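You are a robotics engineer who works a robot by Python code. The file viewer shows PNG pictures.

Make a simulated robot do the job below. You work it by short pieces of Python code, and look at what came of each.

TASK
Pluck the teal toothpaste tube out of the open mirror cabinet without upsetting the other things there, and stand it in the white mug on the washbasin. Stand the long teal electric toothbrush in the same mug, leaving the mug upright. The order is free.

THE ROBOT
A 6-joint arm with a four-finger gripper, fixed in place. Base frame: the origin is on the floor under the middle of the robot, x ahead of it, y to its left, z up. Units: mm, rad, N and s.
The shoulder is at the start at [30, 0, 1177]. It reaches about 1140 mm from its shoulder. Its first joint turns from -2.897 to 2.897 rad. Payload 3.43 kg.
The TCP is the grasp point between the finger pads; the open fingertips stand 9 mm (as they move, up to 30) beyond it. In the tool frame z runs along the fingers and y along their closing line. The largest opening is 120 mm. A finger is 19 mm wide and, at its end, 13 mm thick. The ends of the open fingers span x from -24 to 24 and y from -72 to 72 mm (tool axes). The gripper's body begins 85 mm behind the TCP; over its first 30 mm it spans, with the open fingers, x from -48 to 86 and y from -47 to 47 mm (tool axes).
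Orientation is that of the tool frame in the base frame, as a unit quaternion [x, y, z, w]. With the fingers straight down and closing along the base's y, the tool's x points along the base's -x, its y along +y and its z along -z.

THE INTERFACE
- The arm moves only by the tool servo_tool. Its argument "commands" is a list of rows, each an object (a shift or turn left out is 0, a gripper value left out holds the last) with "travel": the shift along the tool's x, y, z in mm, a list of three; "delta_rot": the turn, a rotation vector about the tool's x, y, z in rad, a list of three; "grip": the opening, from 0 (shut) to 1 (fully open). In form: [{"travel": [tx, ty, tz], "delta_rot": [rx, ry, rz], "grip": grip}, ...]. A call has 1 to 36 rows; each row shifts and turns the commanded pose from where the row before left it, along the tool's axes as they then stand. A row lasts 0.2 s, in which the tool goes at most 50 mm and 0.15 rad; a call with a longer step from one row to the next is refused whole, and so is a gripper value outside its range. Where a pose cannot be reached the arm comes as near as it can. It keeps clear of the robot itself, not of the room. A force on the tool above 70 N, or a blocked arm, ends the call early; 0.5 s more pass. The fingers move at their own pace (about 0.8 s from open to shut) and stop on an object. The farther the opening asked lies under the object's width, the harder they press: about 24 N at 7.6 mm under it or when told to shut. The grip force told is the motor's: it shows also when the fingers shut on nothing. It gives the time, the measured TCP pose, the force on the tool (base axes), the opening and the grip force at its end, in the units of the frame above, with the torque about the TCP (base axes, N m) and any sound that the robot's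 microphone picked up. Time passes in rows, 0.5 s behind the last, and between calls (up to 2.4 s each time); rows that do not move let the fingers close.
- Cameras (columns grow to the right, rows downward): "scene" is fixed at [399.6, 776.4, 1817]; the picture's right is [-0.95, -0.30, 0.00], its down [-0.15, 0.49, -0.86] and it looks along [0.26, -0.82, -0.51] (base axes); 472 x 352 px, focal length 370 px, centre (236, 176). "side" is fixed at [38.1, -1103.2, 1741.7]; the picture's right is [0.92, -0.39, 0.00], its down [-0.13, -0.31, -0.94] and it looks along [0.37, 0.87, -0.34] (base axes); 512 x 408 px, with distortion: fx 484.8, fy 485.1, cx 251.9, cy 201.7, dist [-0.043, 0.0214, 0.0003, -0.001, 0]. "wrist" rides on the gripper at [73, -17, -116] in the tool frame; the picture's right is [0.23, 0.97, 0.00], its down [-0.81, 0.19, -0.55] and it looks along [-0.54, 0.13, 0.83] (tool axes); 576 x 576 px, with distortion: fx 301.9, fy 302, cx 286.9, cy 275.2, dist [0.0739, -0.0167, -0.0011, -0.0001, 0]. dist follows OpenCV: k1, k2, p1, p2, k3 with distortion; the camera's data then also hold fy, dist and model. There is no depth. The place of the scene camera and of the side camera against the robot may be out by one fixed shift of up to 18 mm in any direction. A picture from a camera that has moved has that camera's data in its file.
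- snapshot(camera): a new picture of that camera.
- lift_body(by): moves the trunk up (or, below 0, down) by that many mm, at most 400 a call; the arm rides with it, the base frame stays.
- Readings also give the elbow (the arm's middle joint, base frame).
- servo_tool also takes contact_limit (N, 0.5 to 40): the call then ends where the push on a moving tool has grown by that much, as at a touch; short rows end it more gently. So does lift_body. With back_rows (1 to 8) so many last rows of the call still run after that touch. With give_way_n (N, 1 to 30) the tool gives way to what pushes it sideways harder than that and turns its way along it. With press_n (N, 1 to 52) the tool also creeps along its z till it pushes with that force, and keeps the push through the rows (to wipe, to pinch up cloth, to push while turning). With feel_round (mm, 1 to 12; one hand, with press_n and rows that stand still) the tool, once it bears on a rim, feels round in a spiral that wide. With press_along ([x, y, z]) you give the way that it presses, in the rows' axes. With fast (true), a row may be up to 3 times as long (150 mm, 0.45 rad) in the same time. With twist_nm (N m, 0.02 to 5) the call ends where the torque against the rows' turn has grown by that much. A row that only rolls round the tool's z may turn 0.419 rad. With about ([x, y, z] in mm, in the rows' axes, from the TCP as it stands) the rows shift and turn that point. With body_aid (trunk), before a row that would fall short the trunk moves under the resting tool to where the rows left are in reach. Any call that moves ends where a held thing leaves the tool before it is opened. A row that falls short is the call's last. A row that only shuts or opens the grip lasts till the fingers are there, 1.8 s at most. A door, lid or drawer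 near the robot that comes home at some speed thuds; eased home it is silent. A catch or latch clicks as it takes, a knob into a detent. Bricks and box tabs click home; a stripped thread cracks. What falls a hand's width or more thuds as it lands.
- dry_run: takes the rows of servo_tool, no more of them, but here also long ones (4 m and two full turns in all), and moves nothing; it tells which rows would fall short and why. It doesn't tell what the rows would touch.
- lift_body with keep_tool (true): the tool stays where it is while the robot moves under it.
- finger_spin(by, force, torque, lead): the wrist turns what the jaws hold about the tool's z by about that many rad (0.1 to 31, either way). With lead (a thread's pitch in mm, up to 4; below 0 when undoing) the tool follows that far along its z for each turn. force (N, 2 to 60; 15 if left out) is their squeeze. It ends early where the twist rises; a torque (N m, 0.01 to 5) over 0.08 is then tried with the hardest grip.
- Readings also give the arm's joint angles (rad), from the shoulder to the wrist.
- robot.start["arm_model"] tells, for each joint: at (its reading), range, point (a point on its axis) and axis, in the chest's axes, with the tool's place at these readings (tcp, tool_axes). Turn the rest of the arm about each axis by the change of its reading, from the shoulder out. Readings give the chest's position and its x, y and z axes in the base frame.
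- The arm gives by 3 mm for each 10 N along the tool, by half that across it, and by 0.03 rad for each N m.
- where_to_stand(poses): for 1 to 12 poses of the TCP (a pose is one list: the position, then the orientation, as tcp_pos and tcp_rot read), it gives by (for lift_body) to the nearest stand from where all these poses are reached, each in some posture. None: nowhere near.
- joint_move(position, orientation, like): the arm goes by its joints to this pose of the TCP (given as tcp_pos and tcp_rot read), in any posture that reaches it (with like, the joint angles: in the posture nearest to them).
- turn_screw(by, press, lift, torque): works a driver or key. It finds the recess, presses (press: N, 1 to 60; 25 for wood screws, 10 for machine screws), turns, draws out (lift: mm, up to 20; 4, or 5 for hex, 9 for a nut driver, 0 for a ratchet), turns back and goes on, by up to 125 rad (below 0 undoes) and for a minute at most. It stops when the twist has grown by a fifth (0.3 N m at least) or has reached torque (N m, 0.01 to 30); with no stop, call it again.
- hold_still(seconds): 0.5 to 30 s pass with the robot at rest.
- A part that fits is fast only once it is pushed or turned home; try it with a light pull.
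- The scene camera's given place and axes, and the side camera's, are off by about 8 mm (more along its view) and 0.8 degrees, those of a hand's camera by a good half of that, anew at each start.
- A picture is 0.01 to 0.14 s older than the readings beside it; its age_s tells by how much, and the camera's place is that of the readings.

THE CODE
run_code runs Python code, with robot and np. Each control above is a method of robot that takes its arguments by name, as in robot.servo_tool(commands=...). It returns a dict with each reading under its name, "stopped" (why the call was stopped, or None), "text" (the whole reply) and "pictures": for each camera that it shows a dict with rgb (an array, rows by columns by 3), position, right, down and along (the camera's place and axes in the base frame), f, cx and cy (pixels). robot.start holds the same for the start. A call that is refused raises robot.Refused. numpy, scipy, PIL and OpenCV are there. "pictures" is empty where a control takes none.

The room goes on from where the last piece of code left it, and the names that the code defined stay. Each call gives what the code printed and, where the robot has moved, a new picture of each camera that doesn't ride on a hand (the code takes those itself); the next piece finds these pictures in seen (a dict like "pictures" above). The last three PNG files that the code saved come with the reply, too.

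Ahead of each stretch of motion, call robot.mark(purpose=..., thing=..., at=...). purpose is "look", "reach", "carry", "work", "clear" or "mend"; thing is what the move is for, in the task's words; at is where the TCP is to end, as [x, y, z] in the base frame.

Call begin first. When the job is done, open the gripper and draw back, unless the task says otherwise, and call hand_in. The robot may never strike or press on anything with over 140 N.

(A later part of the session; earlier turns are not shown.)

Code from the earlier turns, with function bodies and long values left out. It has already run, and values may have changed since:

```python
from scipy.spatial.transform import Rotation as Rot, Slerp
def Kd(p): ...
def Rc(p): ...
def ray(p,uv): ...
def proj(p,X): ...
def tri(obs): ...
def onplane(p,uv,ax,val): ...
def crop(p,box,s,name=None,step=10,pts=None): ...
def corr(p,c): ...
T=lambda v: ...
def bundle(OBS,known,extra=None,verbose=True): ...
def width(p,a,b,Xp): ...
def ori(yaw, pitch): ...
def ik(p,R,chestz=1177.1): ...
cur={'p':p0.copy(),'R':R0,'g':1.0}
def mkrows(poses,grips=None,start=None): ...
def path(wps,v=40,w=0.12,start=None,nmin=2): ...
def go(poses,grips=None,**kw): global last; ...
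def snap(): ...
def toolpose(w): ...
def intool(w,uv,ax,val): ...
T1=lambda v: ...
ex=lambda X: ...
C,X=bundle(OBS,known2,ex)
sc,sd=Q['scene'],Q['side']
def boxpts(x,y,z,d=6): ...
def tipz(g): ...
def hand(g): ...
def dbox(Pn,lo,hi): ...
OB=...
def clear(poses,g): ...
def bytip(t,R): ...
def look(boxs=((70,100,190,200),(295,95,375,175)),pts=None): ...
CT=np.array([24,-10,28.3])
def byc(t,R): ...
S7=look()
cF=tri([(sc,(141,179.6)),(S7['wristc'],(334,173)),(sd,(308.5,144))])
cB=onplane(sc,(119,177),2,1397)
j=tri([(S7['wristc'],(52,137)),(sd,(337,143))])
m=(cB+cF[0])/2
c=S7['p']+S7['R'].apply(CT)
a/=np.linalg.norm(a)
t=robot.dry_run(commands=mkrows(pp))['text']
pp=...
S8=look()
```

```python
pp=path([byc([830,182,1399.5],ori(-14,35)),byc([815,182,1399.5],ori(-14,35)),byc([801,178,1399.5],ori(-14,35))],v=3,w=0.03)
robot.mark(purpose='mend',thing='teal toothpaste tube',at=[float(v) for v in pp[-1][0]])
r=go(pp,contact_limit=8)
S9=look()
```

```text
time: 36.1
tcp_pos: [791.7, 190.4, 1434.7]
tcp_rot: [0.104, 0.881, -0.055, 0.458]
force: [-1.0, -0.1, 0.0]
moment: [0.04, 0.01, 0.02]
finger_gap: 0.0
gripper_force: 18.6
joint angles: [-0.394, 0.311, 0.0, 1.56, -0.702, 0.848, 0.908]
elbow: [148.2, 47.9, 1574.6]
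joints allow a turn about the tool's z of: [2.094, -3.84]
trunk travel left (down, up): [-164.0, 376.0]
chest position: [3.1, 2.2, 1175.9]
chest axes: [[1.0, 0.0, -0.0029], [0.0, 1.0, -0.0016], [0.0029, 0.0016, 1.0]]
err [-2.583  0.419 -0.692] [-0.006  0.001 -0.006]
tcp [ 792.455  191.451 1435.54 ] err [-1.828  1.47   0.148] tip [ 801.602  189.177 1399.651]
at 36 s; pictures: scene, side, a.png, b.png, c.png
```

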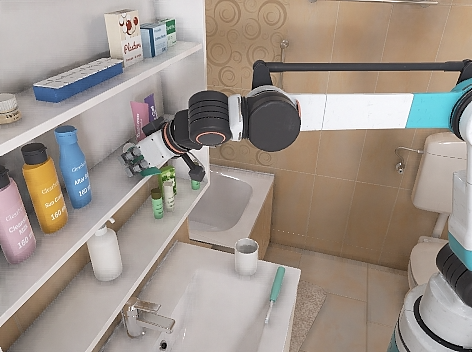

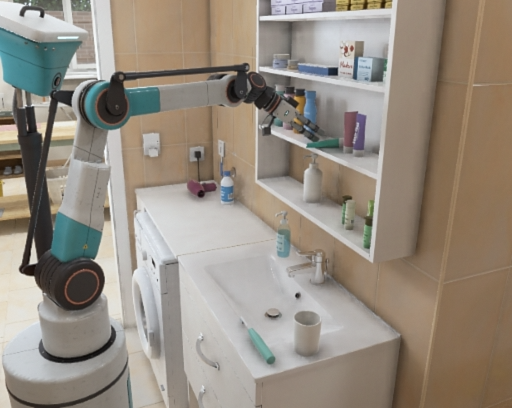

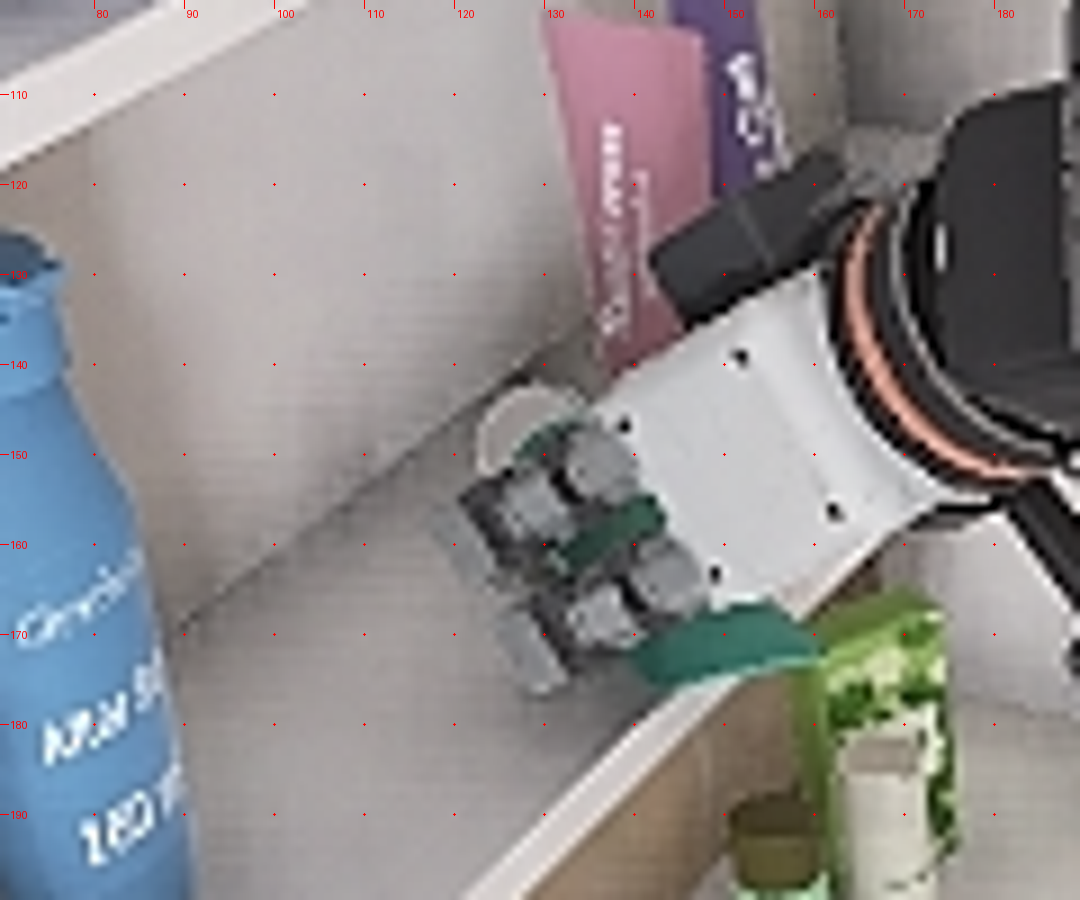

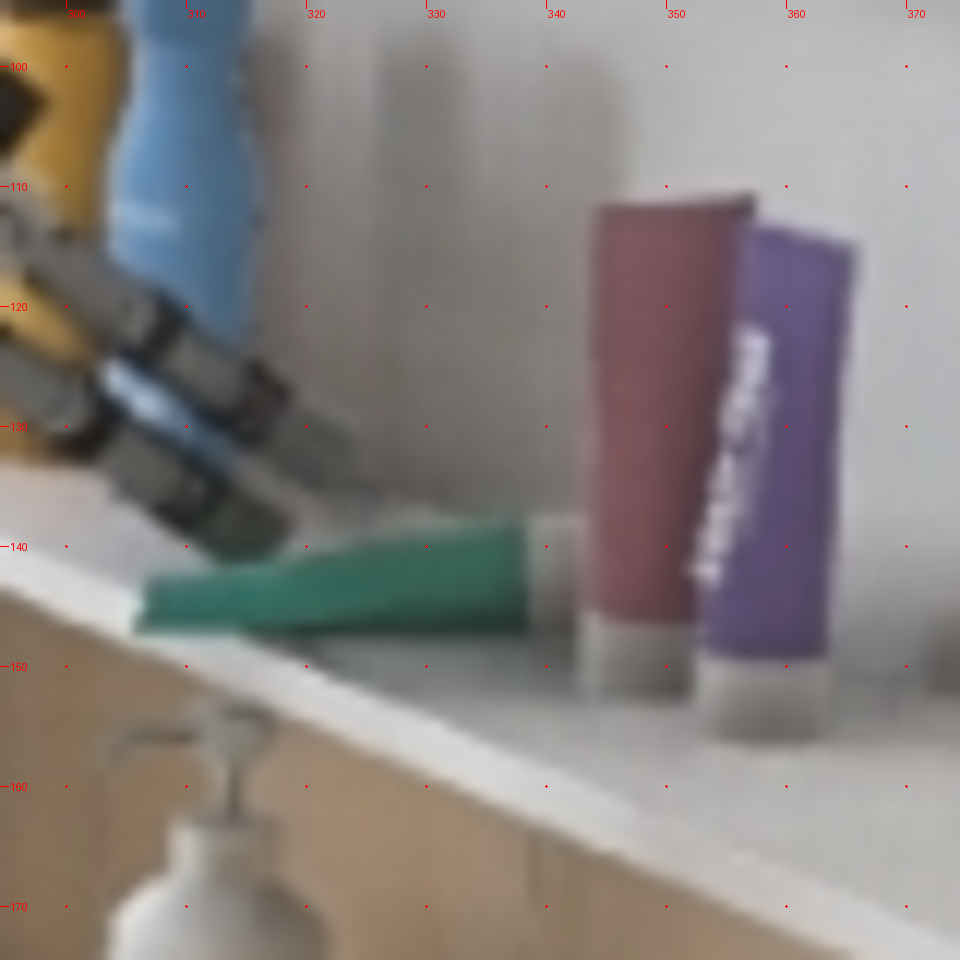

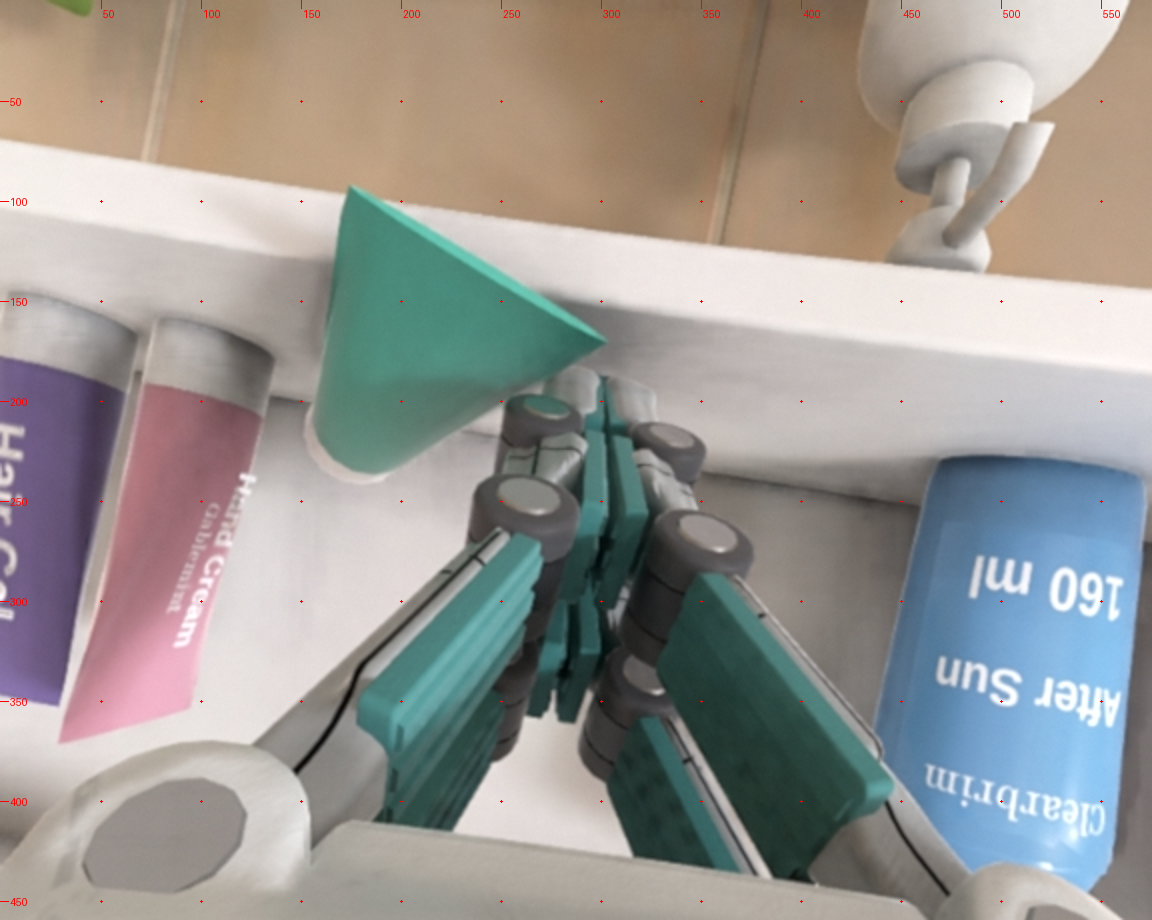

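```python
cF=tri([(sc,(161.3,172)),(S9['wristc'],(174.5,92)),(sd,(305.3,147))]);print(cF)
cB=tri([(sc,(142,176)),(S9['wristc'],(303,169.5)),(sd,(307,142.6))]);print(cB,np.linalg.norm(cB[0]-cF[0]))
j=tri([(S9['wristc'],(183,208)),(sd,(338.6,142.7))]);print('junction',j)
print('capend',tri([(S9['wristc'],(178,213)),(sc,(129.3,149))]))
m=(cB[0]+cF[0])/2;a=m-j[0];print(m,np.linalg.norm(a),np.degrees(np.arctan2(a[1],a[0])))
print([onplane(S9['wristc'],uv,2,1395.7) for uv in [(50,112),(350,160),(550,181)]])
print([onplane(S8['wristc'],uv,2,1395.7) for uv in [(100,35),(350,67),(550,83)]])
```

```text
(array([ 748.601,  155.556, 1396.963]), [0.9, 1.0, 0.7])
(array([ 775.204,  192.312, 1401.797]), [0.3, 0.3, 0.5]) 45.62996693287492
junction (array([ 840.986,  115.865, 1411.206]), [0.5, 0.5])
capend (array([ 857.431,  104.632, 1411.261]), [0.1, 0.1])
[ 761.902  173.934 1399.38 ] 98.82383347415684 143.71094069238393
[array([ 776.062,   88.87 , 1395.7  ]), array([ 776.405,  208.269, 1395.7  ]), array([ 774.071,  271.988, 1395.7  ])]
[array([ 774.809,  144.826, 1395.7  ]), array([ 774.659,  204.773, 1395.7  ]), array([ 774.512,  244.678, 1395.7  ])]
at 36 s; pictures: none, as the robot has not moved
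```

```python
pp=path([byc([787,171,1399.5],ori(-12,35)),byc([776,161.5,1399.5],ori(-8,35))],v=3,w=0.03)
robot.mark(purpose='mend',thing='teal toothpaste tube',at=[float(v) for v in pp[-1][0]])
r=go(pp,contact_limit=8)
S10=look()
```

```text
time: 39.0
tcp_pos: [766.0, 173.9, 1433.9]
tcp_rot: [0.06, 0.886, -0.03, 0.459]
force: [-0.8, 0.4, -0.6]
moment: [0.0, 0.0, 0.01]
finger_gap: 0.0
gripper_force: 18.9
joint angles: [-0.356, 0.209, 0.0, 1.588, -0.59, 0.763, 0.75]
elbow: [111.8, 27.8, 1584.2]
joints allow a turn about the tool's z of: [2.269, -3.665]
trunk travel left (down, up): [-164.0, 376.0]
chest position: [2.8, 2.0, 1175.9]
chest axes: [[1.0, 0.0, -0.0027], [0.0, 1.0, -0.0014], [0.0027, 0.0014, 1.0]]
err [-2.067  1.187 -1.492] [-0.006  0.004 -0.002]
tcp [ 767.242  174.03  1433.519] err [-0.825  1.316 -1.873] tip [ 776.441  172.758 1397.594]
at 39 s; pictures: scene, side, a.png, b.png, c.png
```

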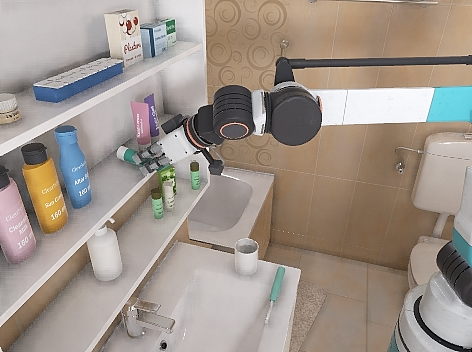

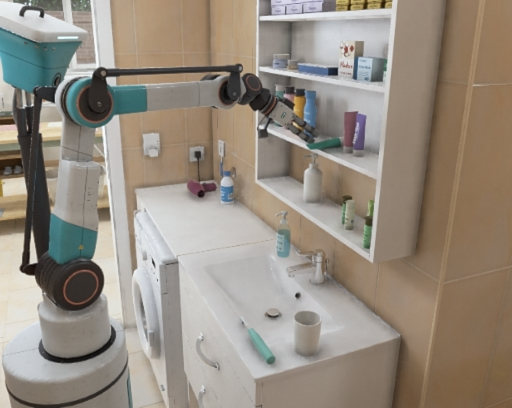

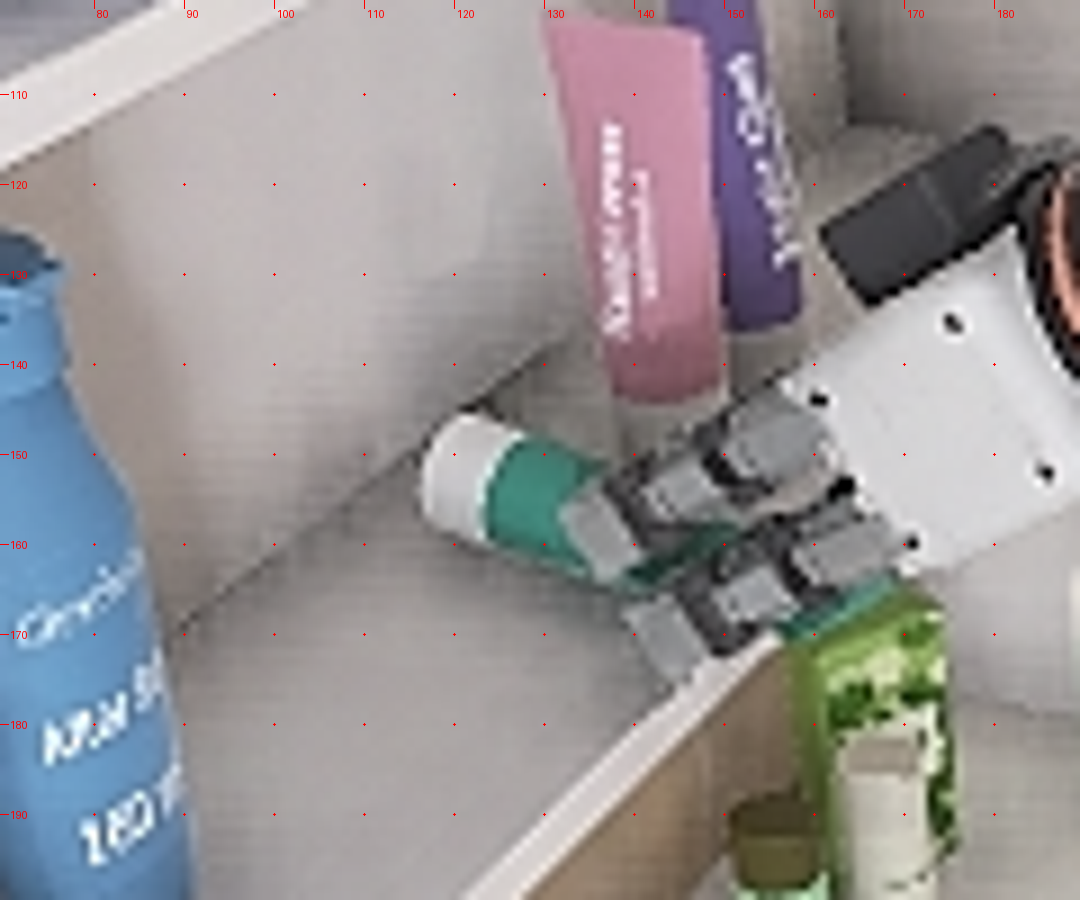

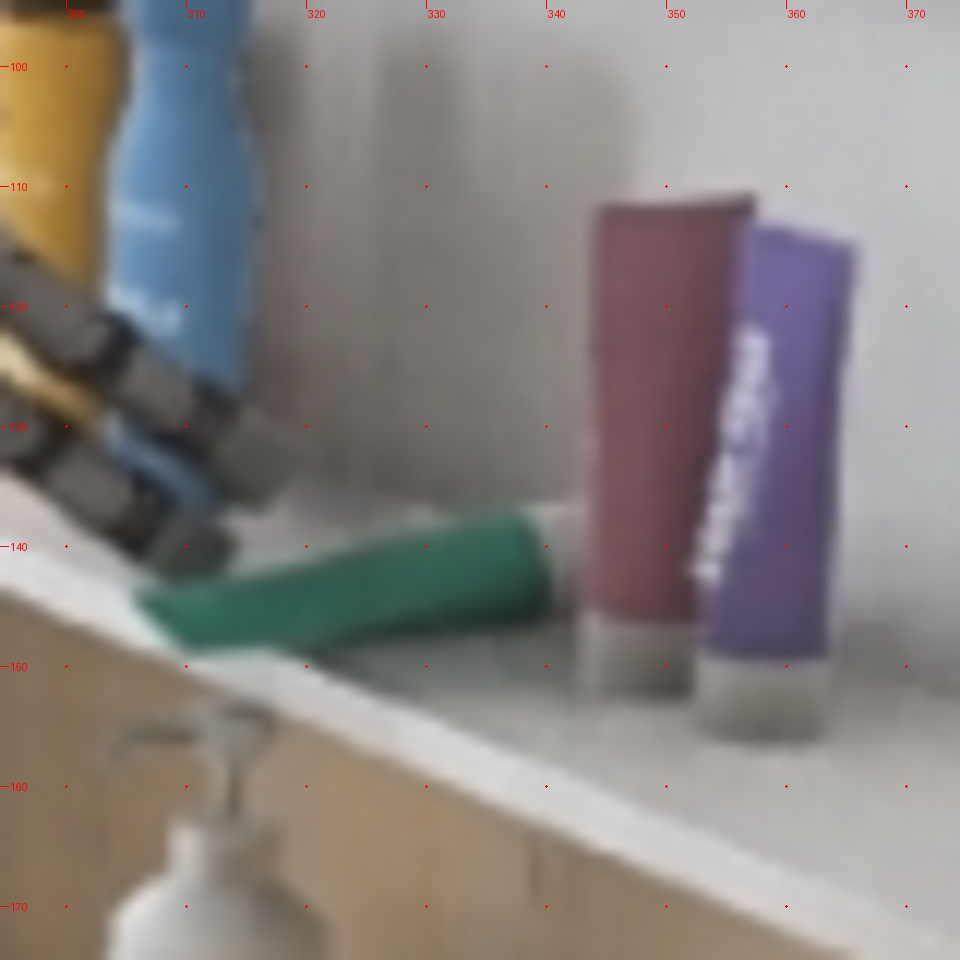

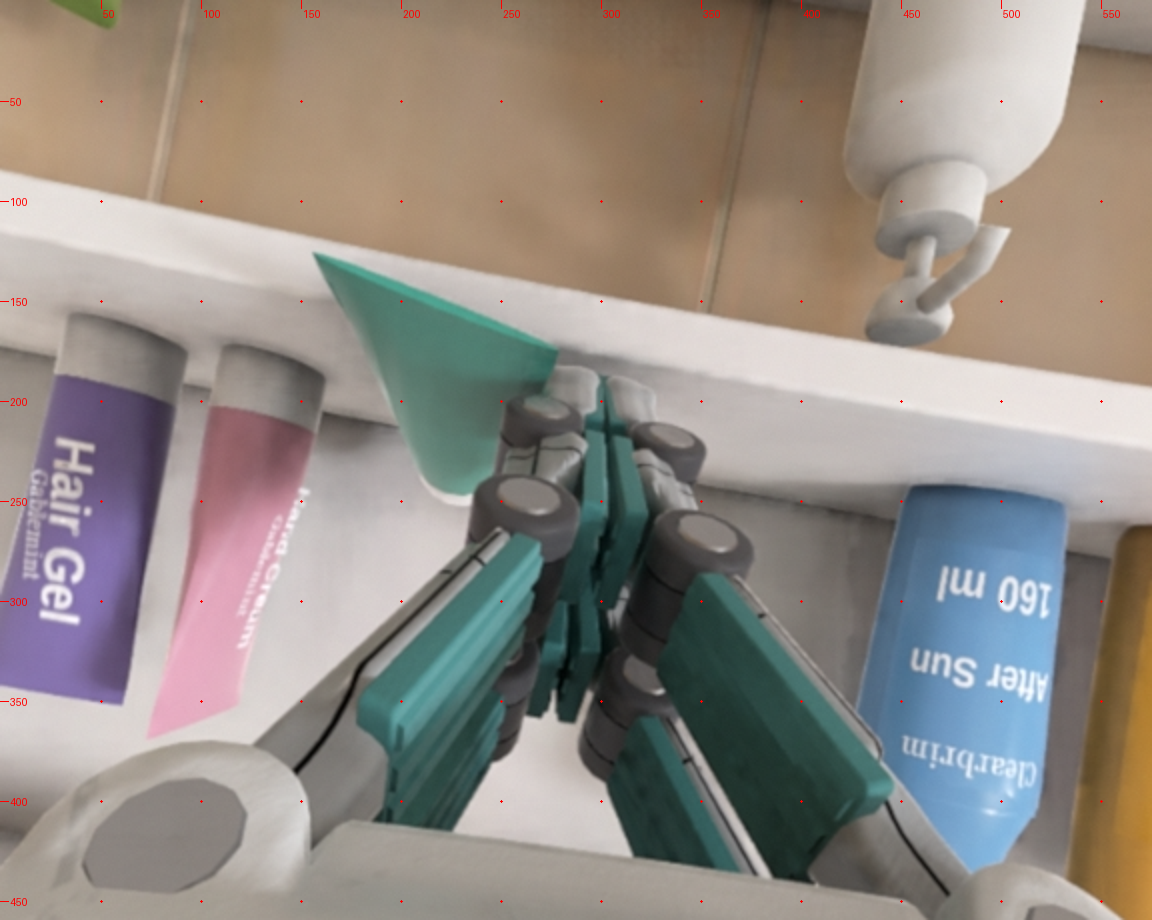

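```python
cF=tri([(S10['wristc'],(156,126)),(sd,(309.7,148.7))]);print(cF)
cB=tri([(sc,(157,171)),(S10['wristc'],(278.5,174.5)),(sd,(305,144))]);print(cB,np.linalg.norm(cB[0]-cF[0]))
j=tri([(sc,(127.3,154.5)),(sd,(338,141.8))]);print('junction',j)
m=(cB[0]+cF[0])/2;a=m-j[0];d=cB[0]-cF[0];print(m,np.linalg.norm(a),np.degrees(np.arctan2(a[1],a[0])),np.degrees(np.arctan2(-d[0],d[1])))
Rp=ori(-7,-4)*Rot.from_euler('z',-90,degrees=True)
print(Rp.as_matrix())
prep=m-Rp.apply([0,0,30+22])
Rh=ori(-8,18)*Rot.from_euler('z',-35,degrees=True)
pp=path([byc([768,175,1408],ori(-8,34)),([715,165,1430],Rh),(prep,Rp)],v=9,w=0.1)
OB['tube']=([748,120,1395],[870,168,1412])
print(len(pp),clear(pp[:8],0),clear(pp[8:],40),[clear([q],0 if i<8 else 40)['tube'] for i,q in enumerate(pp)])
for p,R in pp[::4]: print(ik(p,R))
print(robot.dry_run(commands=mkrows(pp+[(m,Rp)]))['text'])
```

```text
(array([ 743.61 ,  120.956, 1399.233]), [1.2, 1.2])
(array([ 753.145,  165.134, 1403.497]), [1.0, 1.4, 1.2]) 45.39598686147664
junction (array([ 847.732,  129.808, 1410.822]), [0.3, 0.3])
[ 748.377  143.045 1401.365] 100.67804009945098 172.41143699389178 -12.178723379736457
[[-0.122  0.069  0.99 ]
 [-0.993 -0.009 -0.122]
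 [-0.    -0.998  0.07 ]]
22 {'wall': 99.5, 'shelf': 6.0, 'upper': 78.8, 'low': 61.0, 'cabside': 304.1, 'pink': 76.9, 'blue': 81.6, 'basin': 506.6, 'tap': 379.5, 'tube': -6.2} {'wall': 147.4, 'shelf': 30.6, 'upper': 126.1, 'low': 48.6, 'cabside': 281.0, 'pink': 87.1, 'blue': 98.5, 'basin': 446.5, 'tap': 334.7, 'tube': 8.4} [-6.2, -1.6, 3.6, 1.1, -2.5, -2.7, -1.0, 2.2, 8.4, 10.6, 10.7, 11.1, 11.9, 13.1, 14.1, 15.3, 16.1, 17.1, 18.5, 20.5, 22.0, 21.7]
[-0.36   0.224  1.589 -0.602  0.767  0.762]
[-0.402  0.171  1.633 -0.748  0.746  0.731]
[-0.411  0.073  1.764 -0.957  0.658  0.548]
[-0.424  0.051  1.883 -1.201  0.629  0.398]
[-0.424  0.063  2.014 -1.452  0.6    0.251]
[-0.4    0.095  2.141 -1.691  0.531  0.129]
every row is in reach
at 39 s; pictures: scene, side
```

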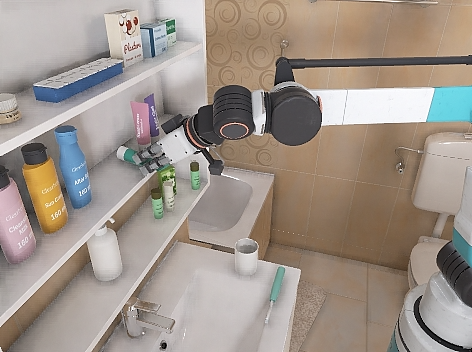

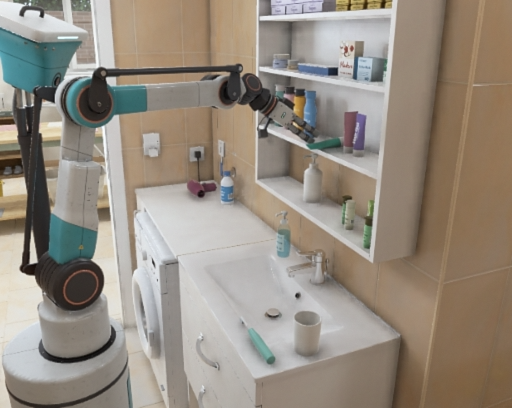

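```python
Rp=ori(-8,-4)*Rot.from_euler('z',-88,degrees=True)
prep=m-Rp.apply([0,0,30+22])
pp=path([byc([767,178,1414],ori(-8,34)),([728,186,1446],ori(-8,26)*Rot.from_euler('z',-15,degrees=True)),([698,166,1425],ori(-8,10)*Rot.from_euler('z',-55,degrees=True)),(prep,Rp)],v=9,w=0.1)
print(len(pp),clear(pp[:8],0),clear(pp[8:],36),[clear([q],0 if i<9 else 36)['tube'] for i,q in enumerate(pp)])
robot.mark(purpose='reach',thing='teal toothpaste tube',at=[float(v) for v in m-Rp.apply([0,0,11])])
r=go(pp,grips=[None]*9+[0.3]+[None]*(len(pp)-10))
S11=look(boxs=((110,120,250,220),(270,110,360,180)),pts=[cF[0],cB[0]])
```

```text
22 {'wall': 99.0, 'shelf': 6.8, 'upper': 75.1, 'low': 61.8, 'cabside': 304.2, 'pink': 76.9, 'blue': 79.4, 'basin': 511.8, 'tap': 381.8, 'tube': -6.8} {'wall': 150.0, 'shelf': 37.2, 'upper': 120.8, 'low': 49.8, 'cabside': 288.9, 'pink': 98.9, 'blue': 91.1, 'basin': 445.5, 'tap': 335.5, 'tube': 14.0} [-6.8, -0.9, 5.5, 6.8, 4.8, 3.5, 6.5, 10.0, 13.3, 17.9, 21.2, 22.1, 22.6, 22.7, 22.1, 21.0, 20.1, 19.3, 18.6, 19.2, 20.3, 20.7]
time: 43.6
tcp_pos: [694.1, 150.8, 1397.2]
tcp_rot: [0.44, -0.522, 0.543, -0.49]
force: [-0.2, 0.5, 0.7]
moment: [0.0, -0.03, -0.01]
finger_gap: 35.9
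gripper_force: 0.1
joint angles: [-0.405, 0.089, 0.0, 2.147, -1.71, 0.546, 0.155]
elbow: [64.8, 12.8, 1590.0]
joints allow a turn about the tool's z of: [2.793, -3.142]
trunk travel left (down, up): [-164.0, 376.0]
chest position: [2.2, 0.7, 1177.3]
chest axes: [[1.0, 0.0, -0.0022], [0.0, 1.0, -0.0013], [0.0022, 0.0013, 1.0]]
err [-2.909  0.536 -0.537] [-0.001 -0.003 -0.001]
tcp [ 695.316  150.735 1396.381] err [-1.693  0.47  -1.357] tip [ 720.163  123.2   1397.534]
at 44 s; pictures: scene, side, a.png, b.png, c.png
```

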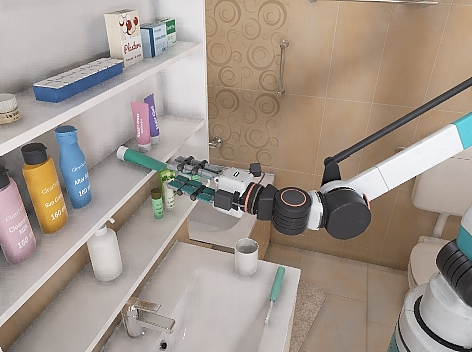

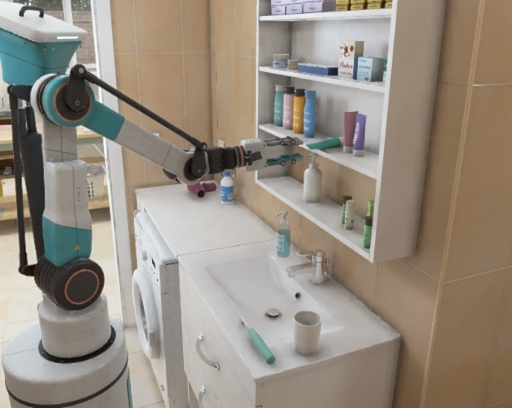

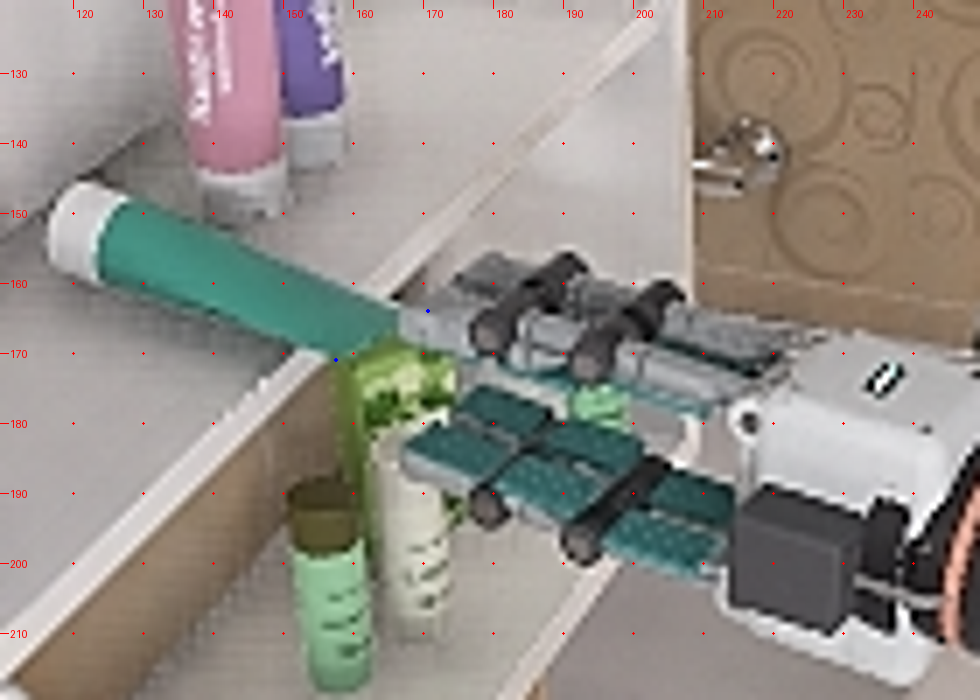

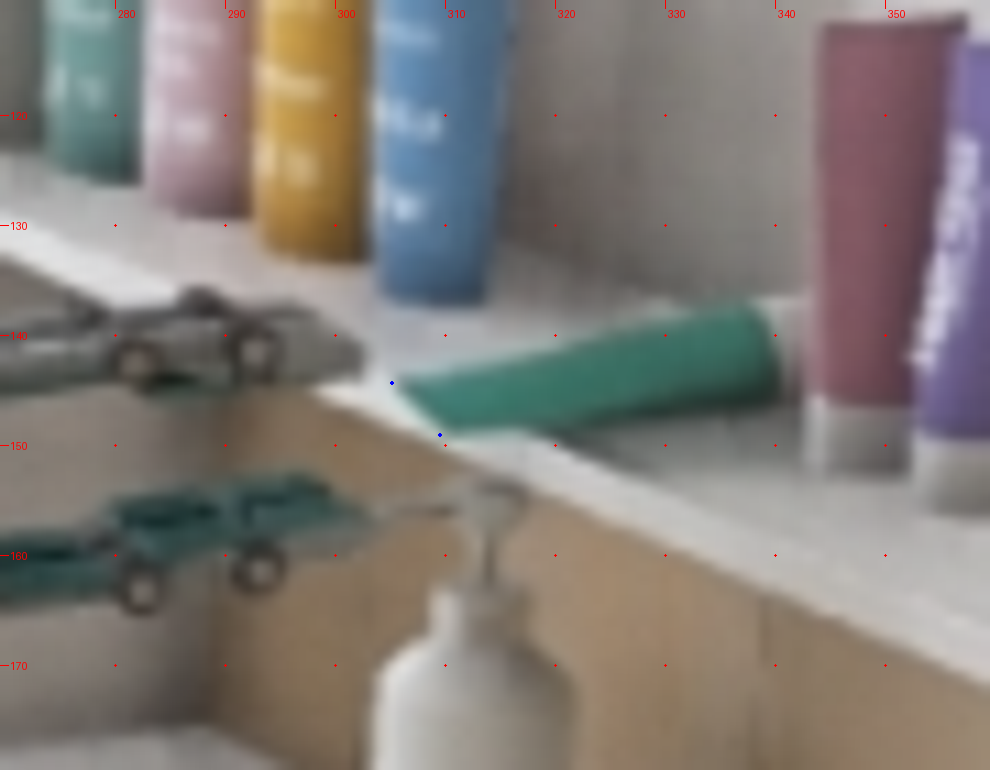

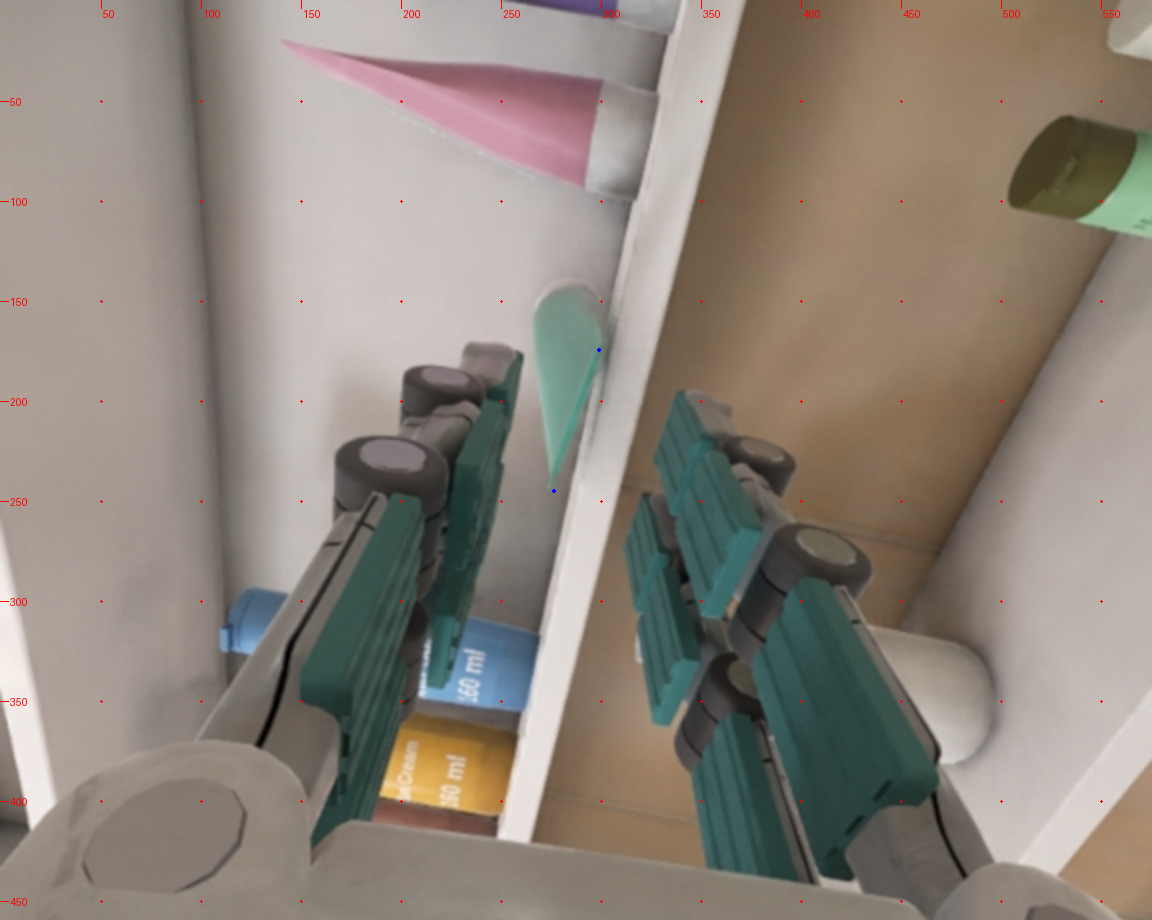

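```python
tgt=m-Rp.apply([0,0,12])+[1,-1,1.3]
pp=path([(tgt,Rp)],v=4.5)
print(clear(pp,36))
robot.mark(purpose='reach',thing='teal toothpaste tube',at=[float(v) for v in tgt])
r=go(pp,contact_limit=5)
r=go([(cur['p'],cur['R'])]*3,grips=[0.12,0.0,None])
S12=look(boxs=((100,120,220,210),(280,110,360,180)),pts=[cF[0],cB[0]])
```

```text
{'wall': 132.4, 'shelf': 2.0, 'upper': 153.2, 'low': 32.7, 'cabside': 272.2, 'pink': 63.8, 'blue': 123.3, 'basin': 445.5, 'tap': 332.2, 'tube': 7.7}
time: 46.3
tcp_pos: [736.9, 144.2, 1401.5]
tcp_rot: [0.44, -0.522, 0.542, -0.49]
force: [1.0, -0.4, 0.0]
moment: [0.04, 0.0, -0.02]
finger_gap: 35.9
gripper_force: 0.1
joint angles: [-0.361, 0.161, 0.0, 2.121, -1.719, 0.501, 0.168]
elbow: [90.6, 22.8, 1589.1]
joints allow a turn about the tool's z of: [2.793, -3.142]
trunk travel left (down, up): [-164.0, 376.0]
chest position: [2.5, 0.7, 1177.3]
chest axes: [[1.0, 0.0, -0.0024], [0.0, 1.0, -0.0013], [0.0024, 0.0013, 1.0]]
err [-0.623  0.489 -0.328] [-0.002 -0.004  0.   ]
time: 47.7
tcp_pos: [736.6, 143.9, 1401.1]
tcp_rot: [0.441, -0.522, 0.542, -0.49]
force: [0.0, 0.2, -0.4]
mean force: [-0.01, -0.21, -0.25]
moment: [0.02, 0.05, -0.02]
finger_gap: 7.2
gripper_force: 23.9
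joint angles: [-0.361, 0.159, 0.0, 2.121, -1.714, 0.501, 0.161]
elbow: [92.0, 23.0, 1590.6]
joints allow a turn about the tool's z of: [2.793, -3.142]
trunk travel left (down, up): [-164.0, 376.0]
chest position: [2.5, 0.7, 1177.3]
chest axes: [[1.0, 0.0, -0.0024], [0.0, 1.0, -0.0013], [0.0024, 0.0013, 1.0]]
err [-0.923  0.189 -0.728] [-0.003 -0.005 -0.001]
tcp [ 736.194  144.913 1401.561] err [-1.329  1.202 -0.266] tip [ 760.998  117.337 1402.681]
at 48 s; pictures: scene, side, a.png, b.png, c.png
```

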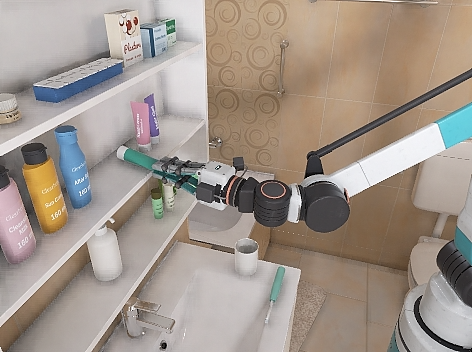

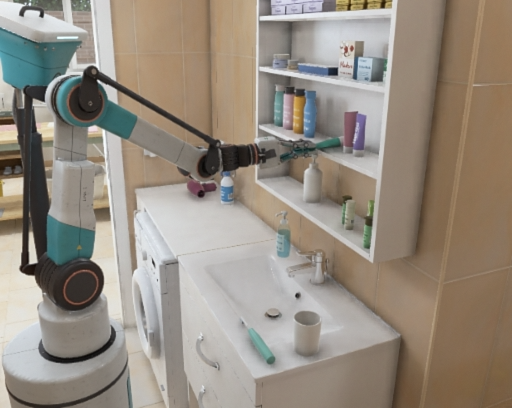

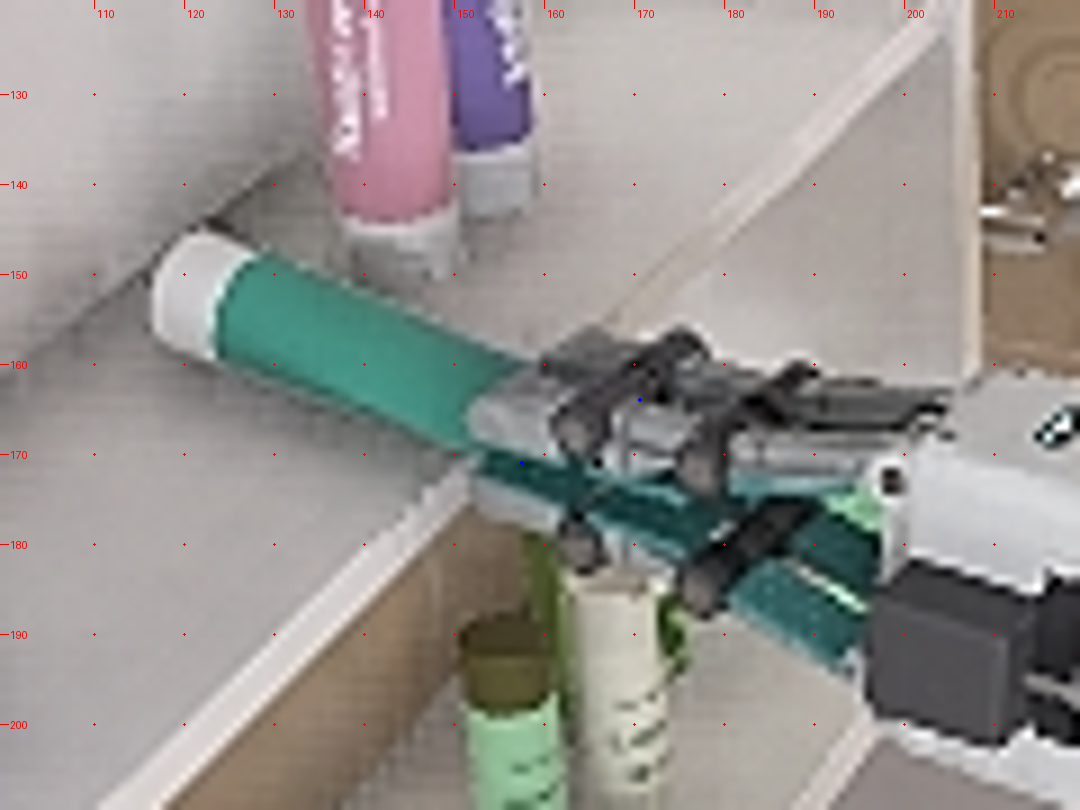

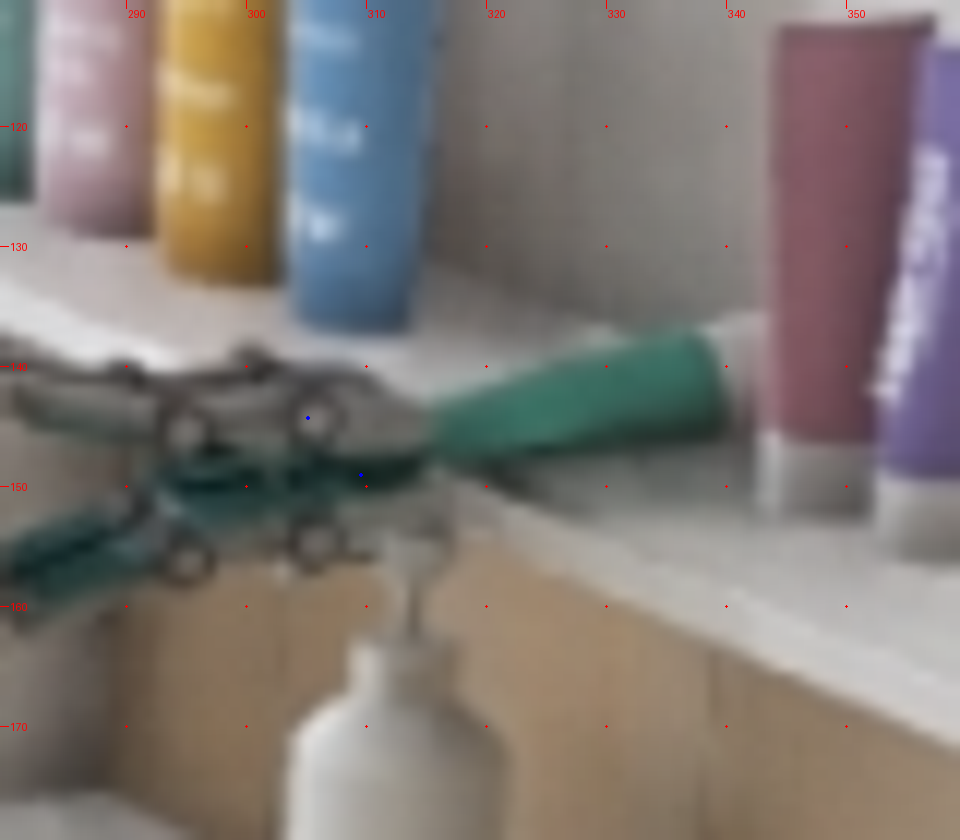

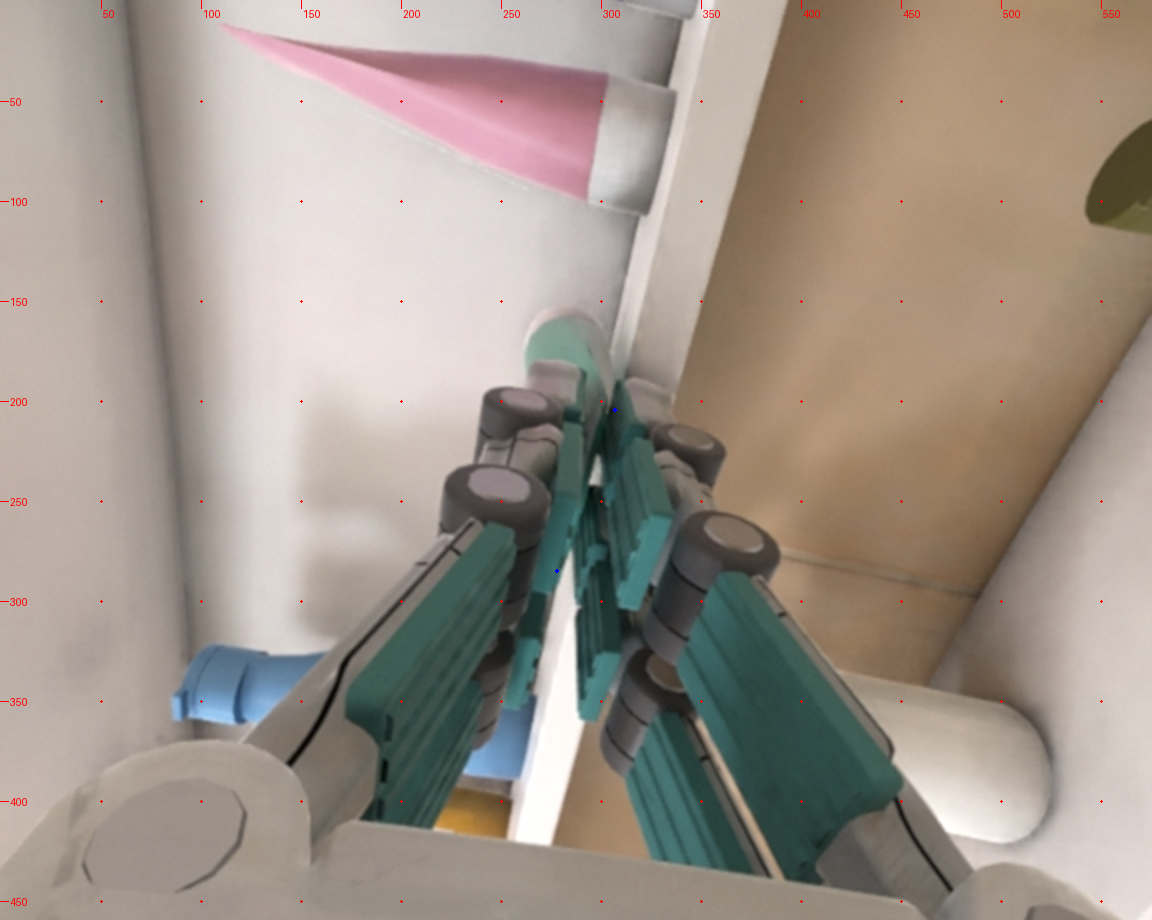

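```python
Rv=ori(-20,90)
mug=X['mugrim'].copy()
h=np.array([np.cos(np.radians(70)),np.sin(np.radians(70)),0])
robot.mark(purpose='carry',thing='teal toothpaste tube',at=[float(v) for v in mug+h*12+[0,0,38]])
pp=path([(cur['p']+[-6,1,12],Rp),(cur['p']+[-25,4,28],Rp)],v=8)
r=go(pp)
S13=look(boxs=((100,110,220,200),(280,100,360,170)))
```

```text
time: 49.5
tcp_pos: [710.2, 147.2, 1429.5]
tcp_rot: [0.439, -0.521, 0.543, -0.491]
force: [0.3, 0.2, -1.1]
moment: [0.0, 0.07, 0.04]
finger_gap: 7.2
gripper_force: 23.7
joint angles: [-0.387, 0.077, 0.0, 2.053, -1.714, 0.529, 0.159]
elbow: [62.4, 12.1, 1588.8]
joints allow a turn about the tool's z of: [2.793, -3.142]
trunk travel left (down, up): [-164.0, 376.0]
chest position: [2.3, 0.6, 1177.3]
chest axes: [[1.0, 0.0, -0.0023], [0.0, 1.0, -0.0012], [0.0023, 0.0012, 1.0]]
err [-2.323 -0.511 -0.328] [ 0.002 -0.004  0.   ]
tcp [ 711.518  147.519 1428.78 ] err [-1.005 -0.192 -1.048] tip [ 736.271  119.902 1429.983]
at 50 s; pictures: scene, side, a.png, b.png, c.png
```

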